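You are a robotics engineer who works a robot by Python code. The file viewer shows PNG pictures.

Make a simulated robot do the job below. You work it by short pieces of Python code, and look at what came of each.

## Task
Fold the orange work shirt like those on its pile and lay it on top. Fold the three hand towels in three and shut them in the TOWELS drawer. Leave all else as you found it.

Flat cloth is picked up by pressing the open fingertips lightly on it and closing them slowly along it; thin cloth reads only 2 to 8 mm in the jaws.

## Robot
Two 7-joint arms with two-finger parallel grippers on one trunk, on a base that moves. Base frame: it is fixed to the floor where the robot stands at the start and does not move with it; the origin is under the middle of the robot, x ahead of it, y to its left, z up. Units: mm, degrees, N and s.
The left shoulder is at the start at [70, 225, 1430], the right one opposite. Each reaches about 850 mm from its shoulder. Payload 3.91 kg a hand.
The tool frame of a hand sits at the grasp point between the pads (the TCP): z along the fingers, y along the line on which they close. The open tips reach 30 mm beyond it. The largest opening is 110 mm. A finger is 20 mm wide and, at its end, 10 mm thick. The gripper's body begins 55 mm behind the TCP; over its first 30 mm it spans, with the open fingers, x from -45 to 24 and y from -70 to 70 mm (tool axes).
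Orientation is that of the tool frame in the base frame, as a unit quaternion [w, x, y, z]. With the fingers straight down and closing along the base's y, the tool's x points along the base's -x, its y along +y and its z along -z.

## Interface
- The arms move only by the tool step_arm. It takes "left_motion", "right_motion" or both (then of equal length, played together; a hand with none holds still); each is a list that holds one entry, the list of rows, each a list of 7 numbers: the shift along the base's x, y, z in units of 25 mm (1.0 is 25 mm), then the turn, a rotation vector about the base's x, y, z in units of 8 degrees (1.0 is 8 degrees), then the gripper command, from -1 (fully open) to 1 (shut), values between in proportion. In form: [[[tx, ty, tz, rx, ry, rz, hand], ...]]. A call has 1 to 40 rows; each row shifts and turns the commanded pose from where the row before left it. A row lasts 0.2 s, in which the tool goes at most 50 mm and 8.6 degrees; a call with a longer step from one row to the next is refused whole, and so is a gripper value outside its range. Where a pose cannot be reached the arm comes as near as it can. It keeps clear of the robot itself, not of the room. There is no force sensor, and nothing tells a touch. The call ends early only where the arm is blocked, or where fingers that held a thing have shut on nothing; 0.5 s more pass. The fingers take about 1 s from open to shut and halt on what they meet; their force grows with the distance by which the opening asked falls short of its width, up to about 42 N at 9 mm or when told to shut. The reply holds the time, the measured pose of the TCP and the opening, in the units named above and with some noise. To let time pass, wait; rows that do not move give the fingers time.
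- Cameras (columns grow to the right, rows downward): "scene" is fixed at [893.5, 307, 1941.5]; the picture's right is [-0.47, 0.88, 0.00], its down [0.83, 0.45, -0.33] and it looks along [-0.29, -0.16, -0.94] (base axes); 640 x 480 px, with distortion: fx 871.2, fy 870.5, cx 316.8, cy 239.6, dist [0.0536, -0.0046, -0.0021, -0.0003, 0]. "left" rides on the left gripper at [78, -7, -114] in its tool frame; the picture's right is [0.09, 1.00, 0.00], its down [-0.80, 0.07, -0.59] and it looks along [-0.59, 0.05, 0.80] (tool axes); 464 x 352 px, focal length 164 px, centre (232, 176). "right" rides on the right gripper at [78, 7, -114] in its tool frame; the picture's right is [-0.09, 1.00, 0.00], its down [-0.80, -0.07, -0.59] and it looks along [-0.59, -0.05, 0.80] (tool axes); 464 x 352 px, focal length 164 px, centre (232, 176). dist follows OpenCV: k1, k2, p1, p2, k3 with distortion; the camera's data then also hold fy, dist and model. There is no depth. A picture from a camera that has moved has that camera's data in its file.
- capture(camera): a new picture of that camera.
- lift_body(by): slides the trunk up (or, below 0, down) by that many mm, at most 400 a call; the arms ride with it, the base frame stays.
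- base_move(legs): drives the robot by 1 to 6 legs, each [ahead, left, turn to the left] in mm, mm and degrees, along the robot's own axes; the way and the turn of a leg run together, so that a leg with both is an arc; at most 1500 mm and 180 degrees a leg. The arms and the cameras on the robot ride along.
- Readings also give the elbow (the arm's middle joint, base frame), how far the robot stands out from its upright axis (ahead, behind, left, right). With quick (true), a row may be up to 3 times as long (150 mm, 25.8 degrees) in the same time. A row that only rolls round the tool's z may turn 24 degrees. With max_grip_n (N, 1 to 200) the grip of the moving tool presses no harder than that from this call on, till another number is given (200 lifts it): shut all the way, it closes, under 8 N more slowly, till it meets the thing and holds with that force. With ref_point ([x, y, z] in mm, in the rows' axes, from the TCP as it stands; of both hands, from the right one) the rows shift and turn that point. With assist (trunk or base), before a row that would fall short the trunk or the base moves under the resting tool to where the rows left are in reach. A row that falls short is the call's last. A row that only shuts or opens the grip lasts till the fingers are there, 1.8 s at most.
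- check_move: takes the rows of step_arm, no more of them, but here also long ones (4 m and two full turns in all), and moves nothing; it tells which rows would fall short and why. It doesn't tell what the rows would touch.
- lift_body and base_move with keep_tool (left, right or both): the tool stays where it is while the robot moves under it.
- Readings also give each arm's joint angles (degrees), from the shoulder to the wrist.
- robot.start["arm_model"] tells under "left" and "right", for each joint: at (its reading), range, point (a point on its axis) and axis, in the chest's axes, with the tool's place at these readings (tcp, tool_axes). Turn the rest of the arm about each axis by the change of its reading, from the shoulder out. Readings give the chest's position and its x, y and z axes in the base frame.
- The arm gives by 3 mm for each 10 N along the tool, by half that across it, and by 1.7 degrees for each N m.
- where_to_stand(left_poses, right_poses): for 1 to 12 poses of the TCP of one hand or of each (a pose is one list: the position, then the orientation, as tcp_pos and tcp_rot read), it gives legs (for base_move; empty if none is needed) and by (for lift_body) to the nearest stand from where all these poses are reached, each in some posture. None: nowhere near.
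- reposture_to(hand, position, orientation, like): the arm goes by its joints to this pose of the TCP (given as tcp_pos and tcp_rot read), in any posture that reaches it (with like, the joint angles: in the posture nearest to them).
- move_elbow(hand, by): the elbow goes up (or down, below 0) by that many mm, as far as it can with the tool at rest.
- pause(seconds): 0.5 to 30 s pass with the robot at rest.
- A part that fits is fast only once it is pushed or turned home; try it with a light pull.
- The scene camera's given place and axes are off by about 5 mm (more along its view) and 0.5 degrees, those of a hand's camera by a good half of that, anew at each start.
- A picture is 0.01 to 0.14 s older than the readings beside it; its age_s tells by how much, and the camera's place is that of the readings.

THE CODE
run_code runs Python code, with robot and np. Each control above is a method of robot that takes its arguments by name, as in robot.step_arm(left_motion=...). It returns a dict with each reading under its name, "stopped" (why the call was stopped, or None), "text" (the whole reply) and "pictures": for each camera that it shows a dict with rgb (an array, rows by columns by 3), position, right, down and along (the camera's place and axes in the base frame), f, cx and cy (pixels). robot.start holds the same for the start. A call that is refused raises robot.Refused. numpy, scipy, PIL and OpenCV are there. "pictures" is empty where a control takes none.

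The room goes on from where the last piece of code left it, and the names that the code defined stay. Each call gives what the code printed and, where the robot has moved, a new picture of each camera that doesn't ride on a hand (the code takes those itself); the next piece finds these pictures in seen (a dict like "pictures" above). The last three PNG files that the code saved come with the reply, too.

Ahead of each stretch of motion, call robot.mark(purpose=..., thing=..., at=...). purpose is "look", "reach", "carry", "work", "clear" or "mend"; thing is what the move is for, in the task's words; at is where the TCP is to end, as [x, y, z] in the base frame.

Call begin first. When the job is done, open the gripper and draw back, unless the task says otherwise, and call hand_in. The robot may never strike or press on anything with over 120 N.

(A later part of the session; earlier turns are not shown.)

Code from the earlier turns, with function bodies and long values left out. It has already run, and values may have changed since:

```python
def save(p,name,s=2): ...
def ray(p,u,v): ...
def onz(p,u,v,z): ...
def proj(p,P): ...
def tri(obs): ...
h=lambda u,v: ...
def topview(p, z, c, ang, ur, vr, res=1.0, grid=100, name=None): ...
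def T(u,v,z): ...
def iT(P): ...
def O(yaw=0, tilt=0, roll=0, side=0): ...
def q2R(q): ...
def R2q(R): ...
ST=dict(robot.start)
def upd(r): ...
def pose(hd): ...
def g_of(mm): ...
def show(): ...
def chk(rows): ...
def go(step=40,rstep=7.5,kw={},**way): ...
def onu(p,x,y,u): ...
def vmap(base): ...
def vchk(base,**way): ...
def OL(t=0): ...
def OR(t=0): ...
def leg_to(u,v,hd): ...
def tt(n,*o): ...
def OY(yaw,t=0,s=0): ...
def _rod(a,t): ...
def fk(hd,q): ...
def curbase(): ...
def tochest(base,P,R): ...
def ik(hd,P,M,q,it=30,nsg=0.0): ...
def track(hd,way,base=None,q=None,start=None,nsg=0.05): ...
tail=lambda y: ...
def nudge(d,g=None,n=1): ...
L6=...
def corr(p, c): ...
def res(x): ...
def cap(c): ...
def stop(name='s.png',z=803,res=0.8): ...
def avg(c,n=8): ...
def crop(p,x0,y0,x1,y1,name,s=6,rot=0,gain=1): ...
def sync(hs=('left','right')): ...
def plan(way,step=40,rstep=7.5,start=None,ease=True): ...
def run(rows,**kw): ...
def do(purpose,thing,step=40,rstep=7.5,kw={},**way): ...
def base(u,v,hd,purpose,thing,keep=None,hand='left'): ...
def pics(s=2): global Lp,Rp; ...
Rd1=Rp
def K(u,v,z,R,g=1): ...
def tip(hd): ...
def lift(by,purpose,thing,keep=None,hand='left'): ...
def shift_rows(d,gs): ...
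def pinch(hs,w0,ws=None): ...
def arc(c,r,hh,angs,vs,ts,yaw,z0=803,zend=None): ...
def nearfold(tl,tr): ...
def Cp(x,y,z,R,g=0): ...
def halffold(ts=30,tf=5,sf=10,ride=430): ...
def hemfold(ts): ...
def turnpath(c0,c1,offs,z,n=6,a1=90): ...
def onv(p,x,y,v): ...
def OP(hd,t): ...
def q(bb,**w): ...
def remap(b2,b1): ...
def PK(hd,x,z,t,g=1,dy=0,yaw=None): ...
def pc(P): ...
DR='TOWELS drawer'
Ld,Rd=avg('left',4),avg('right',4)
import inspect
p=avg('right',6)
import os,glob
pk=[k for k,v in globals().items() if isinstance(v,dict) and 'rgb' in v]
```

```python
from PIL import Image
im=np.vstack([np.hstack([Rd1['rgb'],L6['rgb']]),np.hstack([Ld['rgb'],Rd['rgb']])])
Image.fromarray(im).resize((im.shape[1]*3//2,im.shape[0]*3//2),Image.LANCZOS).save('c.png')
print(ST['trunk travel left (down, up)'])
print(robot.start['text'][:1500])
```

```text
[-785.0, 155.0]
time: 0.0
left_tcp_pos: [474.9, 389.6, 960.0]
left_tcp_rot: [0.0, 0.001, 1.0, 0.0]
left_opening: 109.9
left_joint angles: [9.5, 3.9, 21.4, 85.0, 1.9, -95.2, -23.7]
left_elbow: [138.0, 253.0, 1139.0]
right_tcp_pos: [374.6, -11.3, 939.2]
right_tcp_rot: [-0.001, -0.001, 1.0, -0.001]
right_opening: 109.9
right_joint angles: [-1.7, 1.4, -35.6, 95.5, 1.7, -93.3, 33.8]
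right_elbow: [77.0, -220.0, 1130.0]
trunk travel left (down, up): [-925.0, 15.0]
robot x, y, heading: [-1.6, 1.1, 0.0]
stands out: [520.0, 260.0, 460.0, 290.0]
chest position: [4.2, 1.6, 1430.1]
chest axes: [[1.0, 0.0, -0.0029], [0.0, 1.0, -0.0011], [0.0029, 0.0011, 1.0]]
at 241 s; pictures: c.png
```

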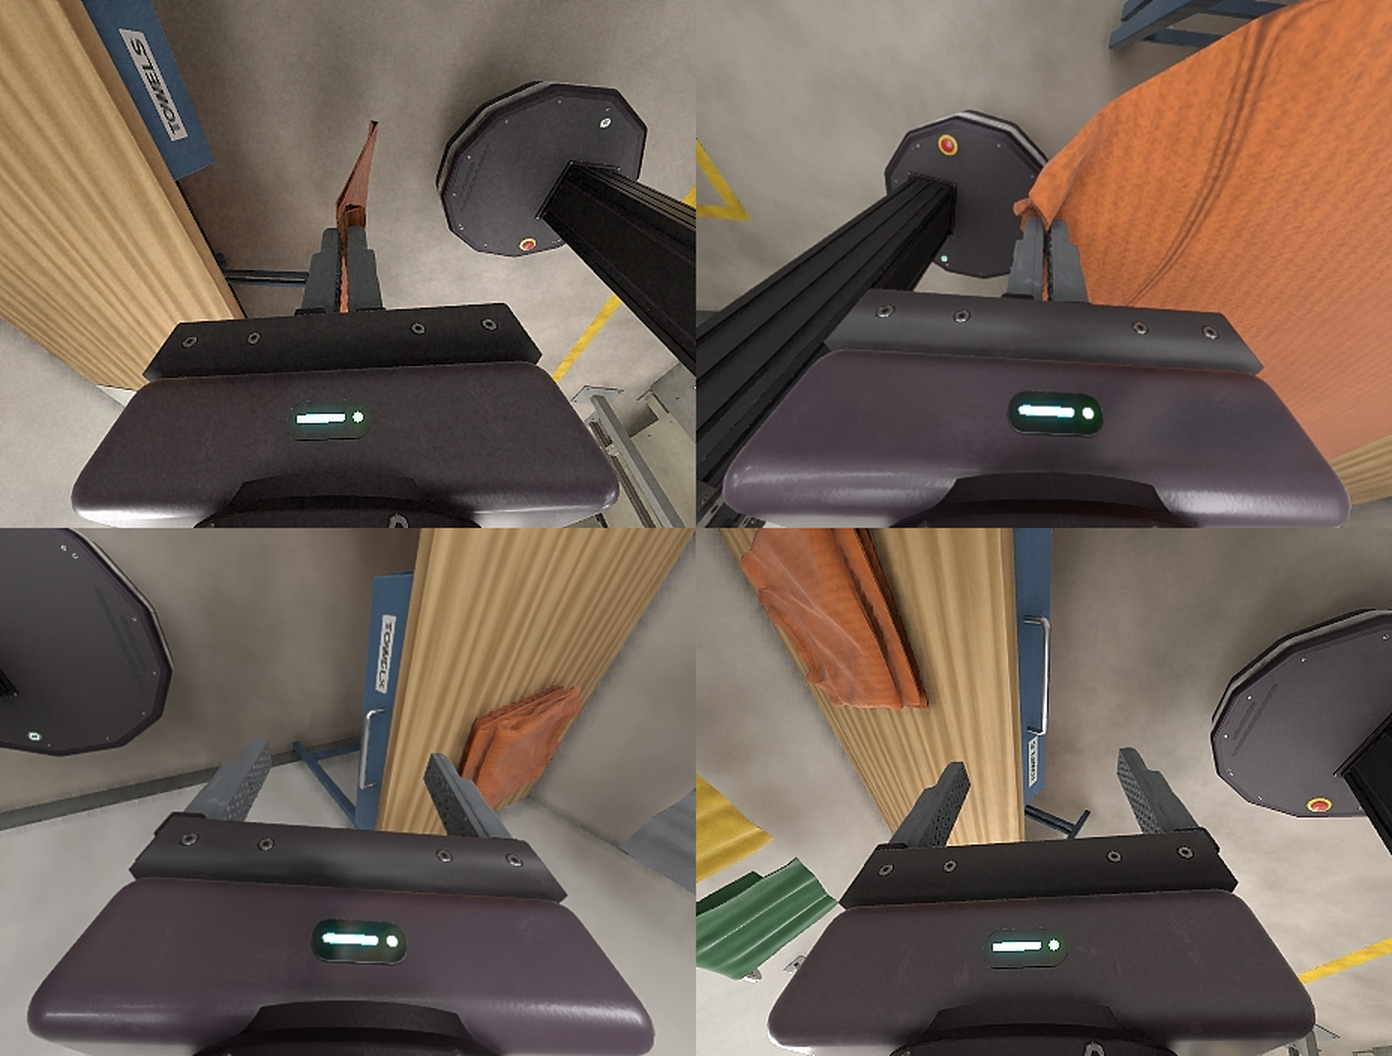

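```python
print(onz(Rd1,571/1.5,161/1.5,270),onz(Rd1,539/1.5,219/1.5,270))
pts=[(540,83),(617,88),(645,130),(640,175),(520,253),(470,238),(443,190),(447,150),(490,100)]
P=np.array([onz(Rd1,x/1.5,y/1.5,270) for x,y in pts]); print(np.round(P))
print(onz(Rd,(1338-696)/1.5,(772-528)/1.5,270), onz(Rd,(1213-696)/1.5,(735-528)/1.5,270))
for bu in [90,130,170,220]:
    for t in [125,140]:
        for cz in [1080,1200]:
            print('base',bu,'t',t,'cz',cz,end=' : ')
            q((bu,-715,0,cz),left=[K(913,-715,1135,OY(-90,t))],right=[K(915,-908,1128,OY(90,t))])
```

```text
[-225.10123033 -431.98423728  270.        ] [-279.00517934 -262.11394821  270.        ]
[[ -22. -546.  270.]
 [-187. -593.  270.]
 [-320. -549.  270.]
 [-409. -465.  270.]
 [-319. -134.  270.]
 [-133. -117.  270.]
 [  43. -231.  270.]
 [  97. -338.  270.]
 [  63. -479.  270.]]
[ -23.04745707 -566.68952061  270.        ] [ 262.47035078 -461.77480153  270.        ]
base 90 t 125 cz 1080 : base 90 t 125 cz 1200 : base 90 t 140 cz 1080 : base 90 t 140 cz 1200 : base 130 t 125 cz 1080 : base 130 t 125 cz 1200 : base 130 t 140 cz 1080 : base 130 t 140 cz 1200 : base 170 t 125 cz 1080 : base 170 t 125 cz 1200 : base 170 t 140 cz 1080 : base 170 t 140 cz 1200 : base 220 t 125 cz 1080 : base 220 t 125 cz 1200 : base 220 t 140 cz 1080 : base 220 t 140 cz 1200 :
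at 241 s; pictures: scene
```

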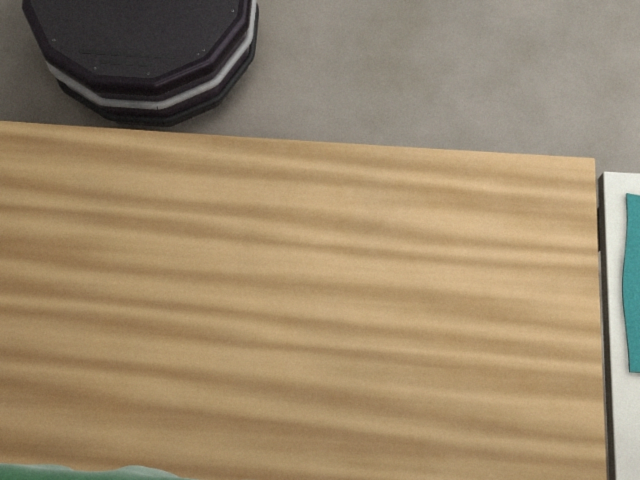

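```python
for bu in [90,130,170,220]:
    for t in [125,140]:
        for cz in [1080,1200]:
            print('base',bu,'t',t,'cz',cz,q((bu,-715,0,cz),left=[K(913,-715,1135,OY(-90,t))],right=[K(915,-908,1128,OY(90,t))]))
```

```text
base 90 t 125 cz 1080 OK
base 90 t 125 cz 1200 OK
base 90 t 140 cz 1080 [('left', '1', 'joint 3 at its end (1 is at the shoulder)', '13.0')]
base 90 t 140 cz 1200 [('left', '1', 'joint 3, 4 at its end (1 is at the shoulder)', '45.0')]
base 130 t 125 cz 1080 OK
base 130 t 125 cz 1200 OK
base 130 t 140 cz 1080 OK
base 130 t 140 cz 1200 [('left', '1', 'joint 3, 4 at its end (1 is at the shoulder)', '21.0')]
base 170 t 125 cz 1080 OK
base 170 t 125 cz 1200 OK
base 170 t 140 cz 1080 OK
base 170 t 140 cz 1200 [('left', '1', "the arm would meet the robot's body", '11.0')]
base 220 t 125 cz 1080 OK
base 220 t 125 cz 1200 OK
base 220 t 140 cz 1080 OK
base 220 t 140 cz 1200 OK
at 241 s; pictures: scene
```

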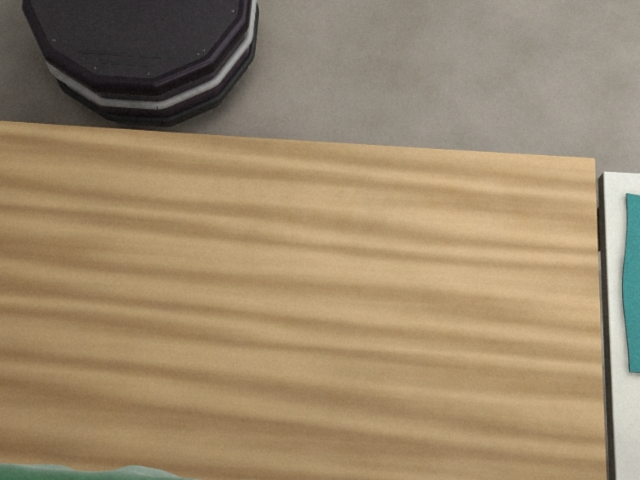

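```python
ok=do('reach',DR,right=[K(391,-732,734.5,OY(90,72),g_of(42)),K(391,-732,734.5,OY(90,72),1)])
if ok:
    pics()
    for t2 in [72,60,50]:
        print(t2,q(None,right=[K(391,-732,734.5,OY(90,72)),K(241,-732,734.5,OY(90,(72+t2)/2)),K(91,-732,734.5,OY(90,t2))]))
```

```text
left lag [ 0.8  1.7 -1. ]
right lag [-0.1  0.6 -2.3]
left uvz [ 181.6 -418.3  952. ] z-axis [ 0.64 -0.   -0.77] y-axis [ 0.77 -0.    0.64] open 60.1 J [3.0, 60.3, -51.5, 138.7, 7.5, -71.5, -25.4] elbow [-111.6 -101.  1129. ]
right uvz [ 362.4 -731.4  741.5] z-axis [ 0.95  0.   -0.31] y-axis [-0.31 -0.   -0.95] open 11.6 J [5.1, 11.3, -40.0, 60.3, 32.2, 2.1, -61.1] elbow [ -88.5 -850.2  996. ]
t 242.6 base uv [-201.3 -581. ] head 0.1 chest z 1290.1 stopped None
72 OK
60 OK
50 OK
at 243 s; pictures: scene, l.png, r.png
```

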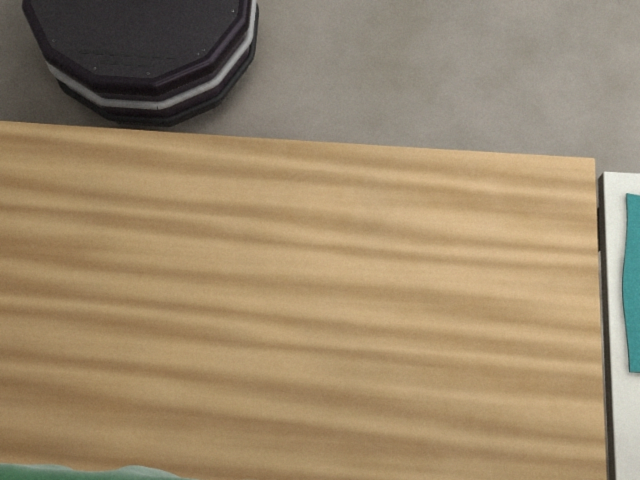

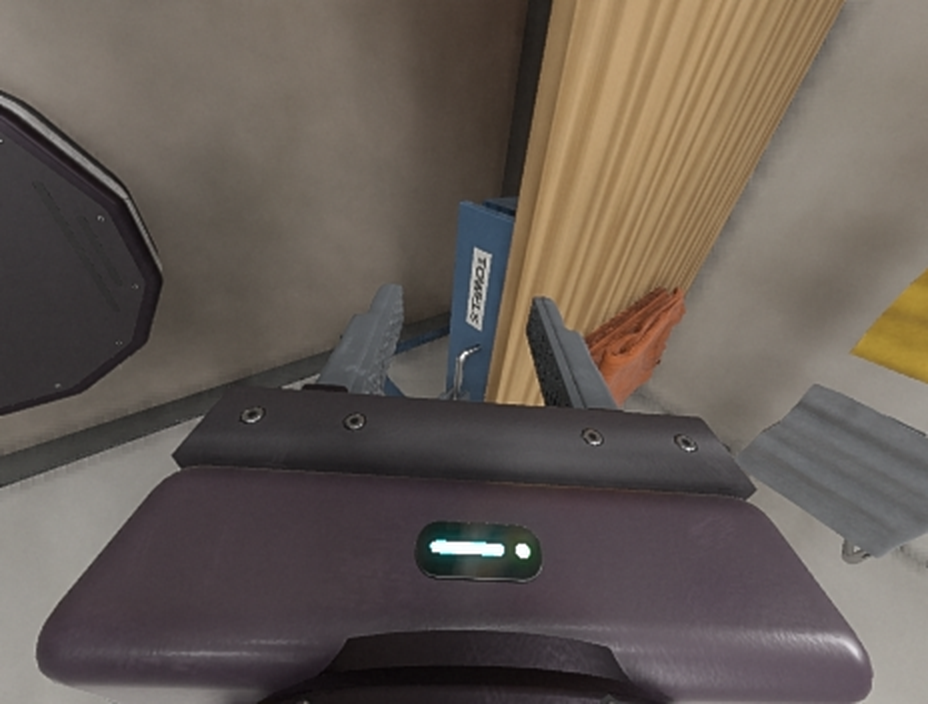

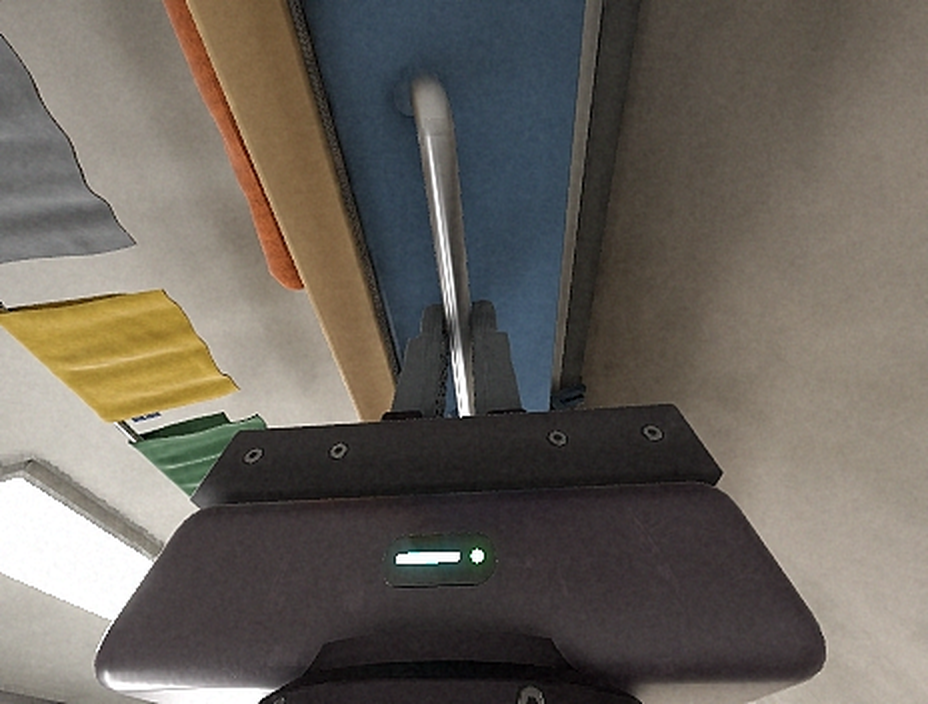

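```python
ok=do('work',DR,step=18,right=[K(171,-731.5,733,OY(90,72),1)])
pics()
```

```text
left lag [ 0.8  1.4 -1.3]
right lag [ 3.9  0.2 -0.5]
left uvz [ 181.5 -418.6  951.7] z-axis [ 0.64 -0.   -0.76] y-axis [ 0.76 -0.    0.64] open 60.1 J [2.9, 60.1, -51.4, 138.5, 7.4, -71.5, -25.5] elbow [-112.  -101.9 1128. ]
right uvz [ 146.3 -731.3  741.8] z-axis [ 0.95  0.   -0.31] y-axis [-0.31 -0.   -0.95] open 11.6 J [-24.1, 20.8, -45.6, 84.0, 48.3, 9.4, -64.6] elbow [-233.  -897.8 1024.1]
t 245.8 base uv [-201.3 -581. ] head 0.1 chest z 1290.2 stopped None
at 246 s; pictures: scene, l.png, r.png
```

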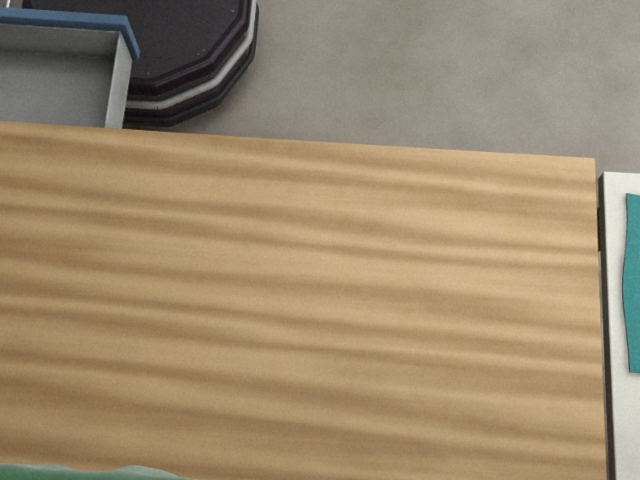

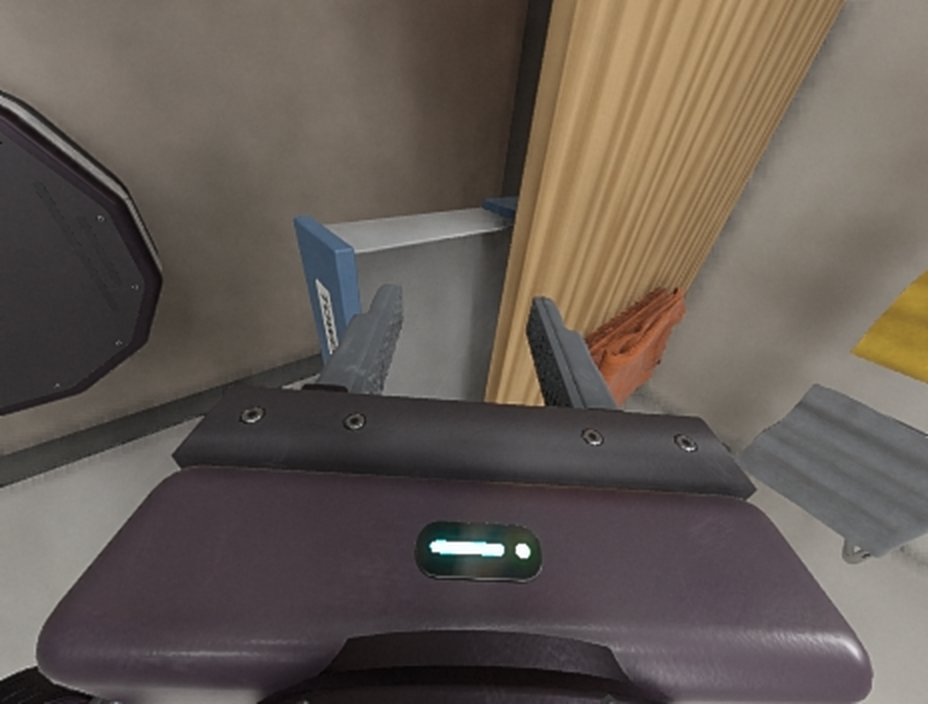

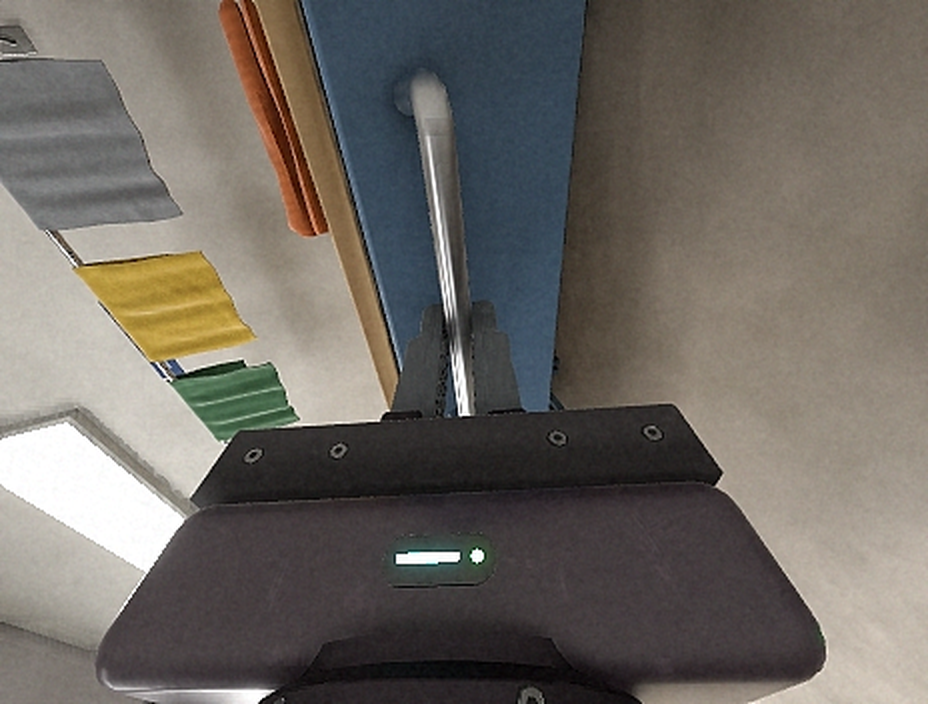

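```python
robot.mark(purpose='work',thing=DR,at=list(map(float,T(55,-731.5,742))))
for i in range(4):
    u0=tip('right')[0]
    r=robot.step_arm(right_motion=[[list(T(-11.5,0,0)/25)+[0,0,0,1]]*2]); upd(r)
    u1=tip('right')[0]; print(round(u1,1),round(u0-u1,1),ST['right_opening'],r['stopped'])
    if u0-u1<18 or r['stopped']: break
sync(); show(); pics()
```

```text
151.6 23.2 11.6 None
128.5 23.1 11.6 None
105.2 23.3 11.6 None
82.1 23.1 11.6 None
left uvz [ 181.1 -418.8  951.9] z-axis [ 0.64 -0.   -0.76] y-axis [ 0.76 -0.    0.64] open 60.1 J [2.9, 60.0, -51.2, 138.5, 7.3, -71.5, -25.5] elbow [-112.  -101.9 1128. ]
right uvz [  53.6 -731.3  741.9] z-axis [ 0.95  0.   -0.31] y-axis [-0.31 -0.   -0.95] open 11.6 J [-34.2, 21.6, -48.0, 85.0, 55.3, 17.8, -63.4] elbow [-278.5 -901.4 1048. ]
t 248.9 base uv [-201.3 -581. ] head 0.1 chest z 1290.2 stopped None
at 249 s; pictures: scene, l.png, r.png
```

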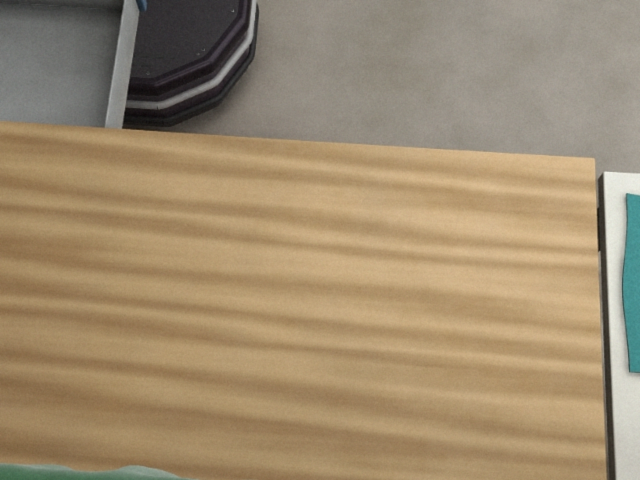

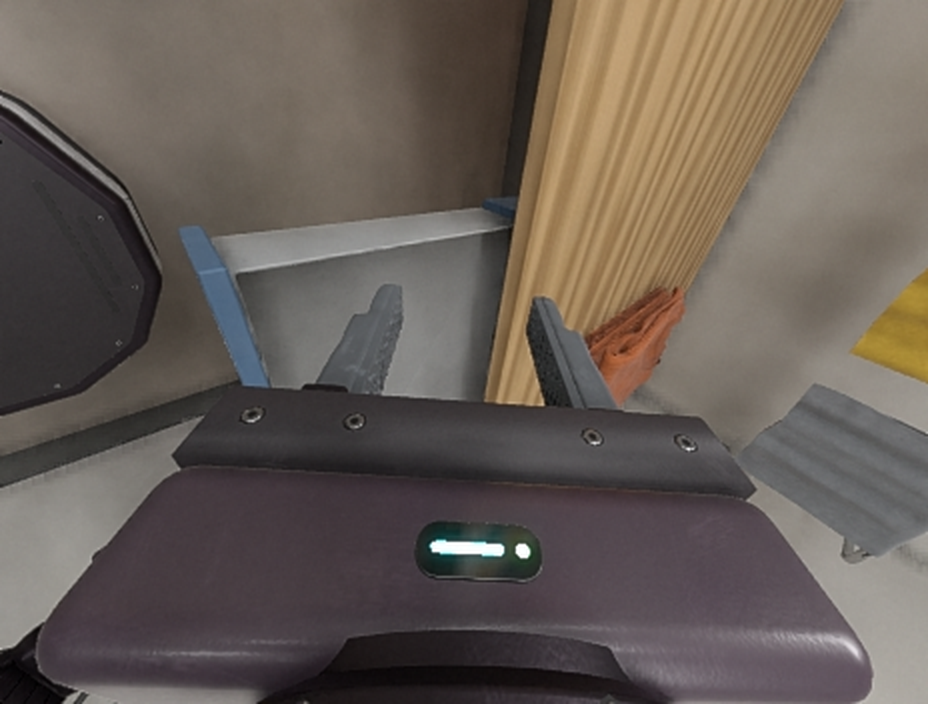

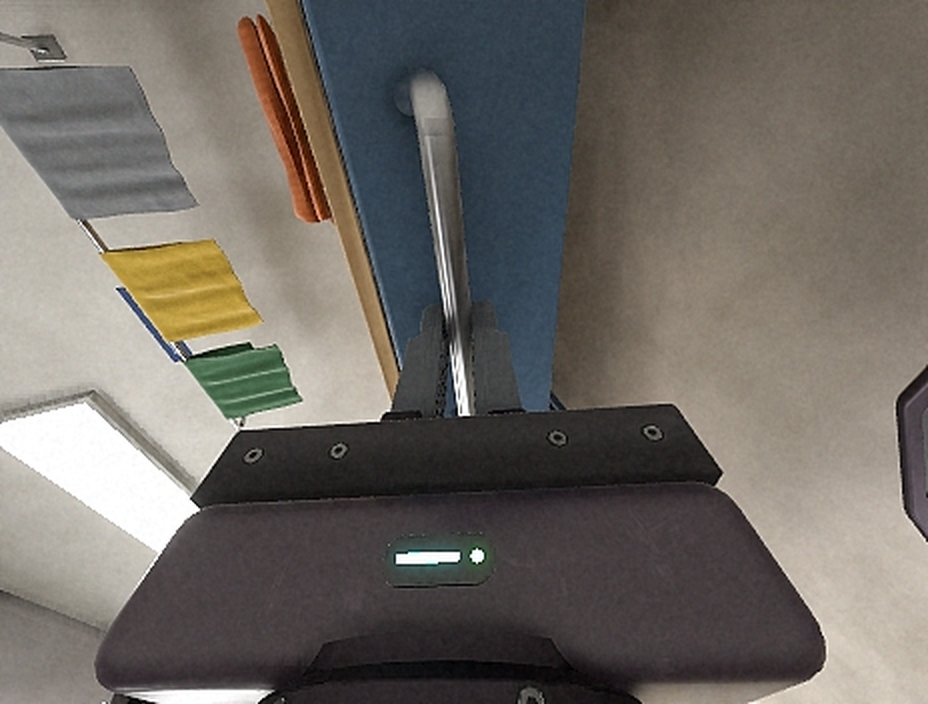

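```python
for cz in [1100,1160]:
    print('cz',cz)
    b=(130,-496,0,cz)
    print(' grasp',q(b,left=[K(865,-392,1097,OY(-90,135)),K(912,-392,1145,OY(-90,135)),K(760,-392,1195,OY(-90,120)),K(680,-392,1300,OY(-90,95)),K(640,-392,1340,OY(-90,75))],
                     right=[K(865,-600,1097,OY(90,135)),K(912,-600,1145,OY(90,135)),K(760,-600,1195,OY(90,120)),K(680,-600,1300,OY(90,95)),K(640,-600,1340,OY(90,75))]))
    b=(-170,-650,0,cz)
    def pr(u,z,t,vc=-650,w=112): return K(u,vc+w,z,OY(-90,t)),K(u,vc-w,z,OY(90,t))
    ks=[pr(340,1340,75),pr(375,1150,55),pr(230,1000,45),pr(385,850,30),pr(245,700,25),pr(225,800,25)]
    print(' lay',q(b,left=[k[0] for k in ks],right=[k[1] for k in ks]))
    b=(100,-715,0,cz)
    print(' grey',q(b,left=[K(911,-712,1148,OY(-90,130))],right=[K(916,-910,1139,OY(90,130))]))
```

```text
cz 1100
 grasp [('left', '5', 'joint 6 at its end (1 is at the shoulder)', '10.0'), ('right', '5', 'joint 6 at its end (1 is at the shoulder)', '16.0')]
 lay [('left', '1, 2, 3, 4', 'joint 4, 5 at its end (1 is at the shoulder)', '503.0'), ('right', '1, 2, 3, 4, 5, 6', "the arm would meet the robot's body", '573.0')]
 grey OK
cz 1160
 grasp [('left', '5', 'joint 6 at its end (1 is at the shoulder)', '7.0'), ('right', '4, 5', "the arm would meet the robot's body", '8.0')]
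 lay [('left', '1, 2, 3, 4', 'joint 4, 5 at its end (1 is at the shoulder)', '438.0'), ('right', '1, 2, 3, 4, 5', "the arm would meet the robot's body", '511.0')]
 grey OK
at 249 s; pictures: scene
```

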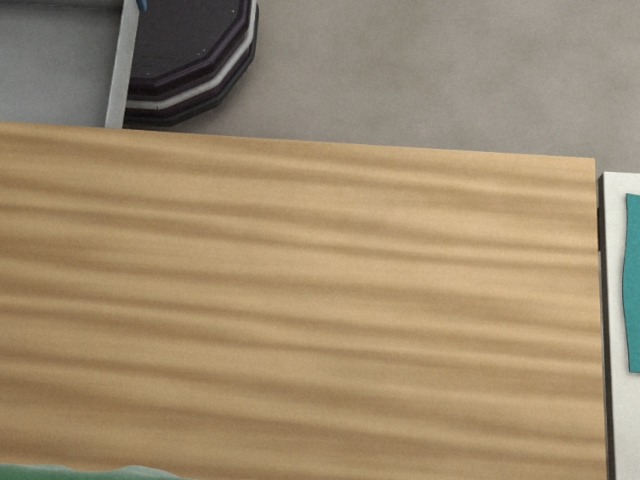

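```python
def relchk(seq,cz):
    # seq: (ahead, latL, latR, z, t, [cz])
    bu,bv,hd,cz0=curbase()
    L=[];R=[]
    for s_ in seq:
        c=s_[5] if len(s_)>5 else cz
        L.append(K(bu+s_[0],bv+s_[1],s_[3]-c+cz0,OY(-90,s_[4])))
        R.append(K(bu+s_[0],bv+s_[2],s_[3]-c+cz0,OY(90,s_[4])))
    return q(None,left=L,right=R)
for cz in [1130,1200,1260]:
    seq=[(430,150,-150,cz-330,65),(735,104,-104,1097,130),(782,104,-104,1145,130),(660,104,-104,1200,112),(610,104,-104,1260,90),(590,112,-112,1150,60),(430,112,-112,1000,45),(585,112,-112,850,30),(445,112,-112,700,25)]
    print(cz,relchk(seq,cz))
```

```text
1130 [('left', '7', 'joint 6 at its end (1 is at the shoulder)', '68.0'), ('right', '7', 'joint 6 at its end (1 is at the shoulder)', '69.0')]
1200 [('right', '7', "the arm would meet the robot's body", '8.0')]
1260 OK
at 249 s; pictures: scene
```

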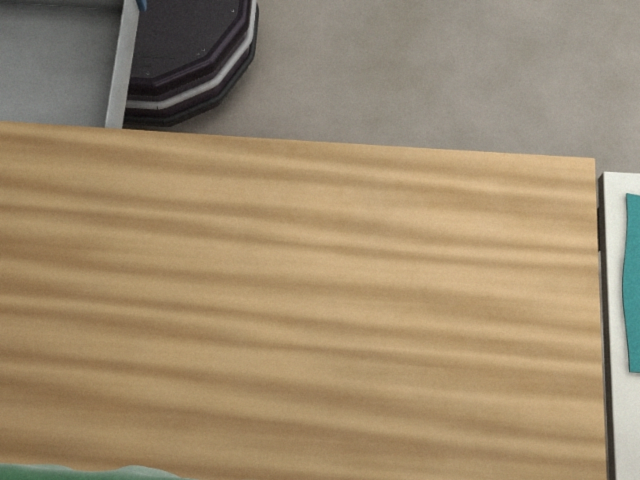

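```python
print(relchk([(430,150,-150,960,65),(725,104,-104,1097,130),(777,104,-104,1145,130),(660,104,-104,1200,112)],1290))
YT='yellow hand towel'
ok=do('clear',DR,step=25,right=[K(82,-731.3,733,OY(90,72),g_of(44)),K(55,-731.3,745,OY(90,72),g_of(50))])
if ok:
    ok=do('reach',YT,step=45,left=[K(240,-425,960,OY(-90,55),g_of(62)),K(330,-450,1020,OY(-90,90),g_of(66)),K(505,-477,1090,OY(-90,130),g_of(70))],
          right=[K(75,-728,850,OY(90,72),g_of(56)),K(290,-705,1000,OY(90,92),g_of(66)),K(505,-685,1090,OY(90,130),g_of(70))])
pics()
```

```text
OK
right lag [-1.4  0.2 -1. ]
left uvz [ 181.  -418.9  951.6] z-axis [ 0.64 -0.   -0.76] y-axis [ 0.76 -0.    0.64] open 60.1 J [2.7, 59.8, -51.1, 138.3, 7.2, -71.5, -25.5] elbow [-112.4 -102.8 1127. ]
right uvz [  25.  -731.1  753.3] z-axis [ 0.95 -0.01 -0.3 ] y-axis [-0.3  -0.   -0.95] open 49.5 J [-37.9, 22.1, -48.8, 86.9, 58.1, 20.2, -63.6] elbow [-293.6 -903.3 1059. ]
t 250.7 base uv [-201.3 -581. ] head 0.1 chest z 1290.3 stopped None
right lag [-1.4  0.3 -1.2]
left uvz [ 482.2 -477.8 1070.8] z-axis [0.77 0.   0.64] y-axis [-0.64  0.    0.77] open 70.0 J [37.1, 2.2, -60.3, 41.3, 71.8, 24.0, -42.0] elbow [  57.7 -359.8 1057. ]
right uvz [ 480.6 -684.7 1069.5] z-axis [ 0.77 -0.    0.64] y-axis [ 0.64  0.   -0.77] open 69.6 J [25.7, -0.7, -33.4, 55.2, 45.9, 41.9, -65.5] elbow [  14.8 -789.3 1028. ]
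t 255.2 base uv [-201.3 -581. ] head 0.1 chest z 1290.5 stopped None
at 255 s; pictures: scene, l.png, r.png
```

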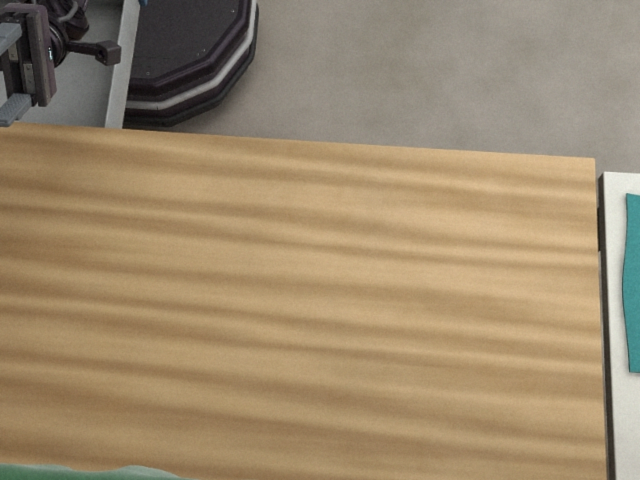

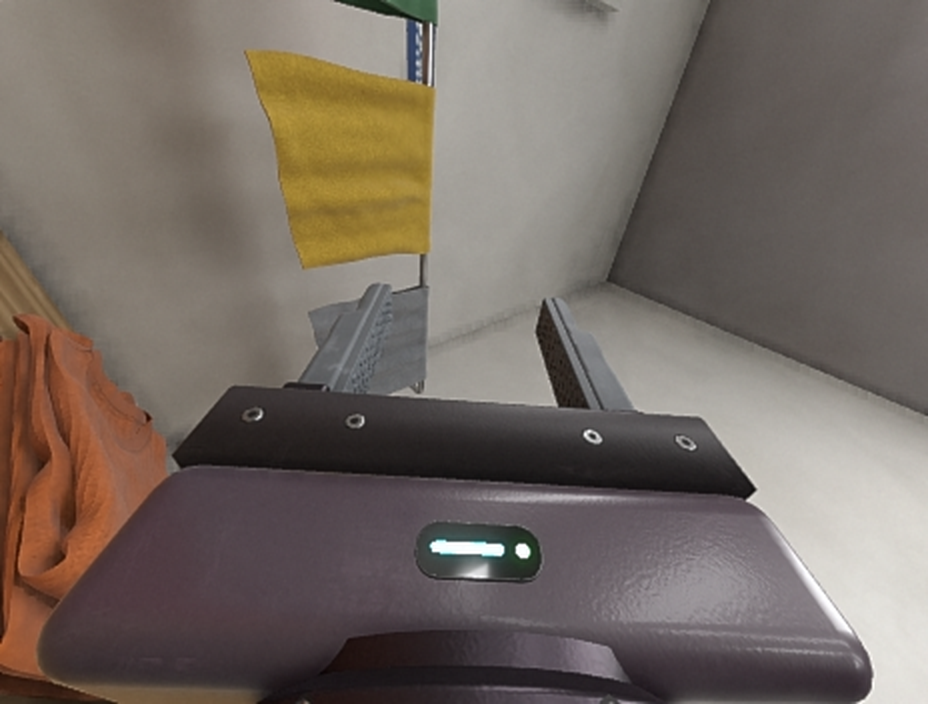

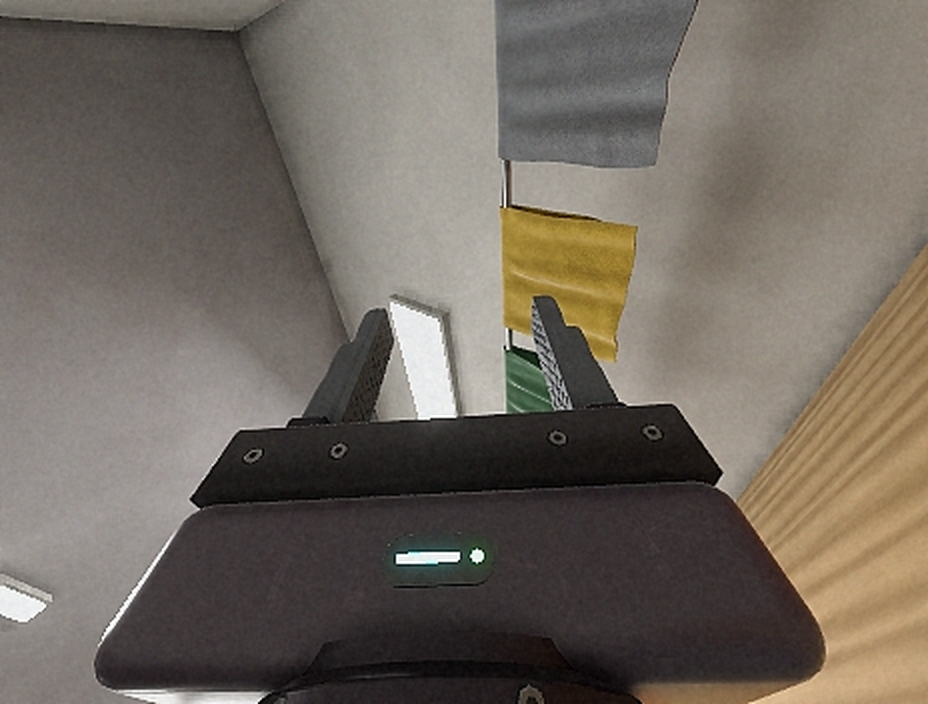

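```python
tt('Y left bottom',(Lp,245,51),(Rp,616,361))
tt('Y right bottom',(Lp,303,268),(Rp,638,226))
tt('Y left top',(Lp,434,88),(Rp,505,326))
tt('Y right top',(Lp,430,252),(Rp,501,207))
tt('Grey left bottom',(Lp,308,312),(Rp,656,165))
Lp1,Rp1=Lp,Rp
```

```text
Y left bottom [ 926.9 -369.7 1112.8] [2.5, 2.5]
Y right bottom [ 914.9 -614.9 1121.8] [3.2, 3.2]
Y left top [ 910.2 -376.9 1351. ] [4.3, 4.3]
Y right top [ 912.1 -624.5 1354.4] [4.1, 4.1]
Grey left bottom [ 915.3 -690.1 1115.8] [2.9, 2.9]
at 255 s; pictures: none, as the robot has not moved
```

```python
base(140,-492,0,'reach',YT)
pics()
```

```text
left uvz [ 823.5 -390.9 1071. ] z-axis [ 0.77 -0.    0.64] y-axis [-0.64  0.    0.77] open 70.0 J [37.1, 1.9, -60.1, 40.9, 71.8, 24.2, -41.9] elbow [ 399.4 -271.9 1057. ]
right uvz [ 820.7 -597.6 1070. ] z-axis [ 0.76 -0.01  0.64] y-axis [ 0.64  0.   -0.76] open 69.6 J [25.6, -0.7, -33.4, 55.4, 45.9, 41.8, -65.5] elbow [ 356.  -700.1 1028. ]
t 258.2 base uv [ 138.1 -491.6] head 0.1 chest z 1290.5 stopped None
at 258 s; pictures: scene, l.png, r.png
```

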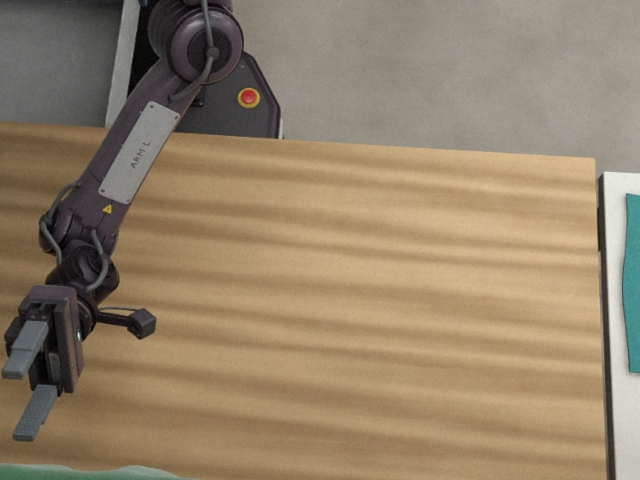

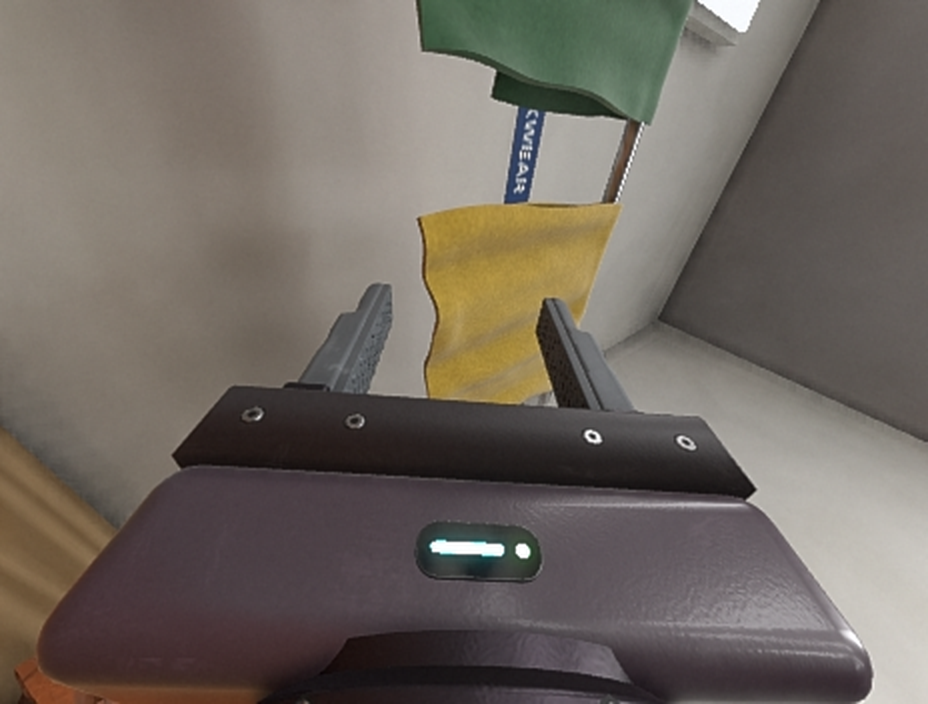

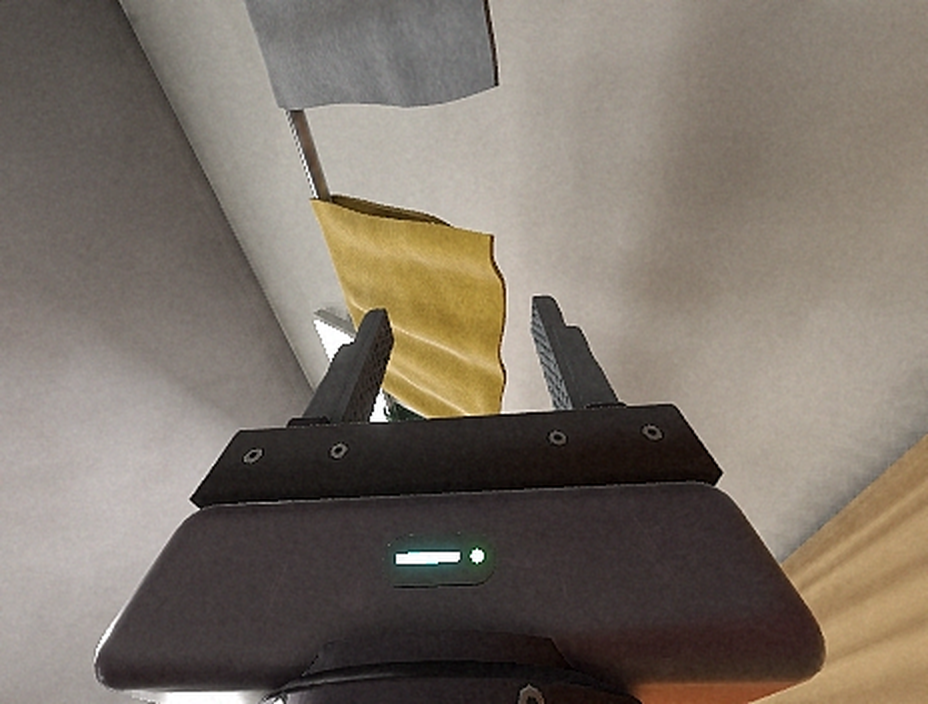

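```python
Lp2,Rp2=Lp,Rp
tt('Y left bottom',(Lp,418,217),(Lp1,245,51),(Rp1,616,361))
tt('Y right bottom',(Rp,493,235),(Lp1,303,268),(Rp1,638,226))
for x,y in [(418,217),(424,245),(422,272),(434,312),(434,335),(424,370)]:
    print('L',np.round(onz(Lp,*h(x,y),1114)),np.round(onz(Lp,*h(x,y),1118)))
for x,y in [(493,235),(494,258),(504,285),(502,335),(504,378)]:
    print('R',np.round(onz(Rp,*h(x,y),1118)),np.round(onz(Rp,*h(x,y),1122)))
crop(avg('left',4),180,80,340,210,'c.png',6)
```

```text
Y left bottom [ 924.6 -370.4 1112.9] [1.2, 2.0, 3.1]
Y right bottom [ 915.9 -614.4 1121.4] [1.7, 3.9, 2.5]
L [ 995.   44. 1114.] [1001.   44. 1118.]
L [ 994.   27. 1114.] [1001.   27. 1118.]
L [1004.   10. 1114.] [1011.   10. 1118.]
L [ 999.  -18. 1114.] [1006.  -19. 1118.]
L [1006.  -36. 1114.] [1013.  -37. 1118.]
L [1033.  -68. 1114.] [1041.  -71. 1118.]
R [1086. -183. 1118.] [1090. -179. 1122.]
R [1080. -169. 1118.] [1083. -165. 1122.]
R [1079. -143. 1118.] [1083. -138. 1122.]
R [1059. -107. 1118.] [1062. -101. 1122.]
R [1041.  -65. 1118.] [1043.  -57. 1122.]
at 258 s; pictures: c.png
```

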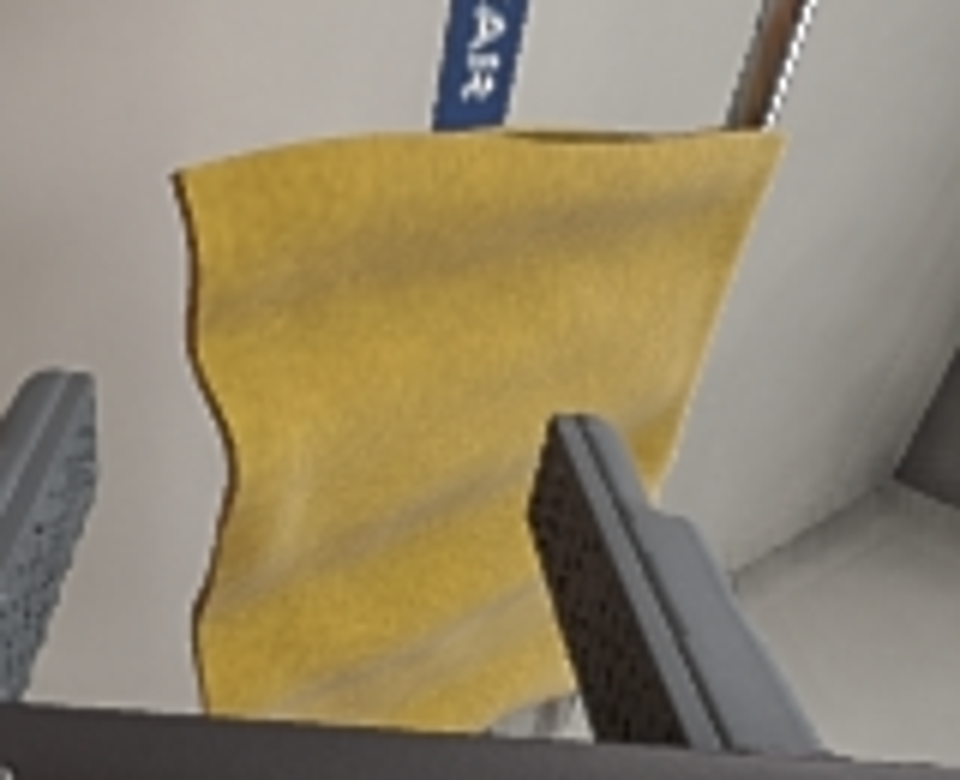

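```python
do('reach',YT,step=25,left=[K(918,-388,1143,OY(-90,130),g_of(62))],right=[K(915,-597,1152,OY(90,130),g_of(62))])
pics()
```

```text
left lag [ 2.8 -0.4 -1.7]
left uvz [ 897.8 -388.4 1122. ] z-axis [ 0.77 -0.    0.64] y-axis [-0.64  0.    0.77] open 62.0 J [50.0, -8.4, -46.9, 20.0, 62.5, 33.9, -40.5] elbow [ 445.3 -323.4 1112. ]
right uvz [ 892.6 -597.3 1132.2] z-axis [ 0.77 -0.01  0.64] y-axis [ 0.64  0.   -0.77] open 61.7 J [39.0, -3.8, -30.2, 44.9, 40.6, 38.8, -66.2] elbow [ 412.2 -684.9 1070. ]
t 260.3 base uv [ 138.2 -491.5] head 0.1 chest z 1290.5 stopped None
at 260 s; pictures: scene, l.png, r.png
```

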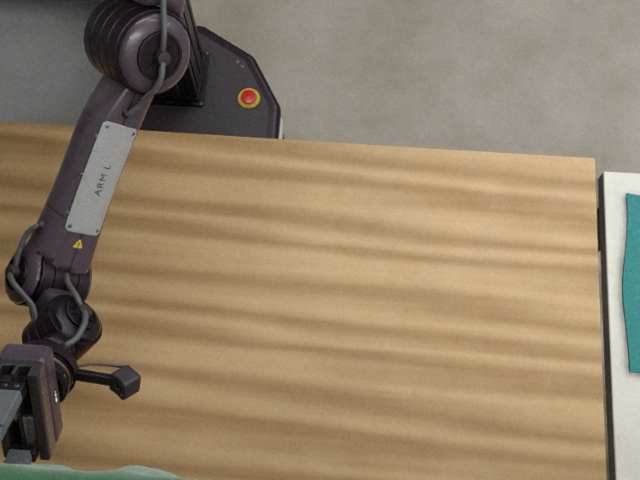

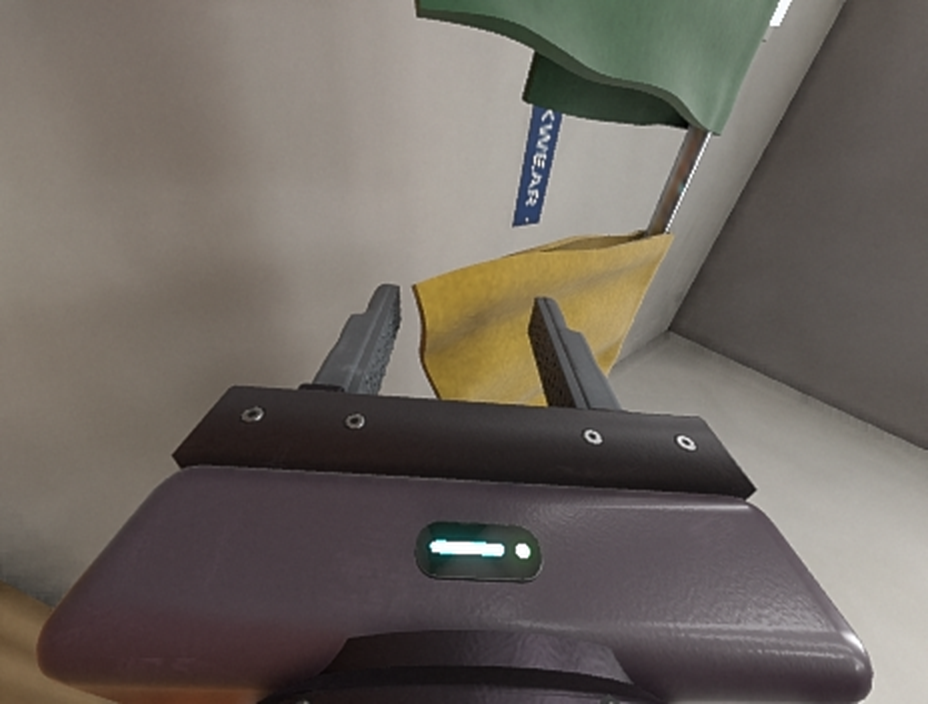

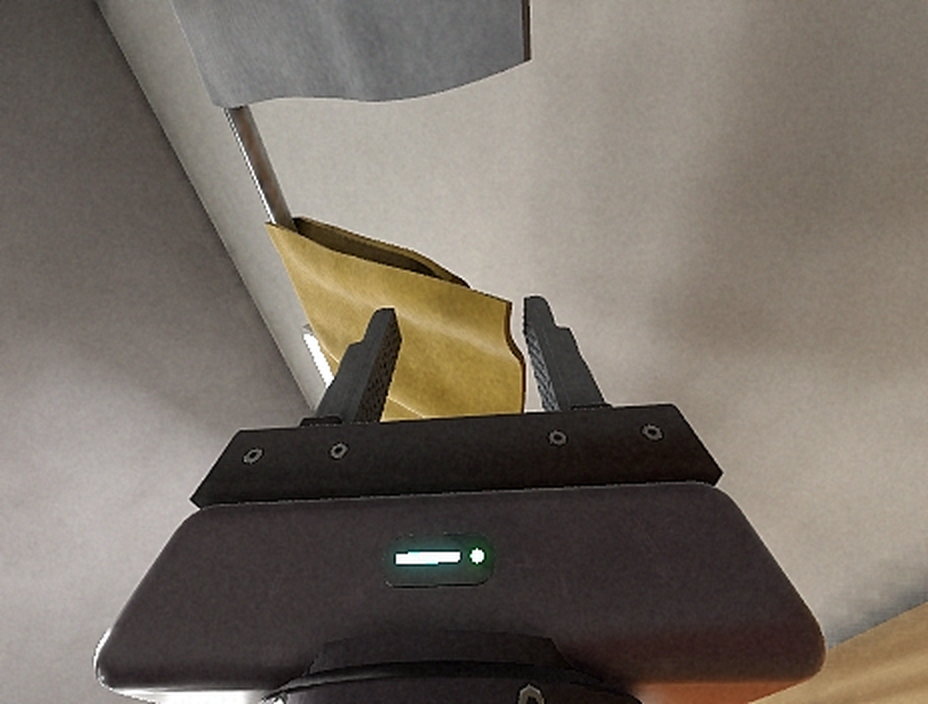

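```python
Lp3,Rp3=Lp,Rp
tt('Y left bottom',(Lp3,414,286),(Lp2,418,217),(Lp1,245,51))
tt('Y right bottom',(Rp3,512,302),(Rp2,493,235),(Rp1,638,226))
print(tip('left'),tip('right'))
```

```text
Y left bottom [ 922.2 -370.4 1113.3] [1.1, 0.8, 1.1]
Y right bottom [ 914.1 -614.9 1118.4] [0.2, 0.6, 0.5]
[ 920.8 -388.4 1141.2] [ 915.6 -597.4 1151.5]
at 260 s; pictures: none, as the robot has not moved
```

```python
robot.mark(purpose='reach',thing=YT,at=list(map(float,ST['left_tcp_pos'])))
rows=[[0,0,0,0,0,0,g_] for g_ in [g_of(45),g_of(30),g_of(15),1,1]]
r=robot.step_arm(left_motion=[rows],right_motion=[rows]); upd(r); show(); pics()
```

```text
left uvz [ 898.1 -388.7 1122.2] z-axis [0.77 0.   0.64] y-axis [-0.64  0.01  0.77] open 2.6 J [50.1, -8.4, -46.9, 20.0, 62.4, 33.8, -40.5] elbow [ 445.3 -323.4 1112. ]
right uvz [ 892.5 -596.6 1132.6] z-axis [ 0.77 -0.    0.64] y-axis [ 0.64  0.   -0.77] open 3.0 J [38.8, -3.4, -30.7, 45.5, 40.4, 38.1, -66.4] elbow [ 411.4 -686.8 1069. ]
t 263.5 base uv [ 138.2 -491.5] head 0.1 chest z 1290.5 stopped None
at 263 s; pictures: scene, l.png, r.png
```

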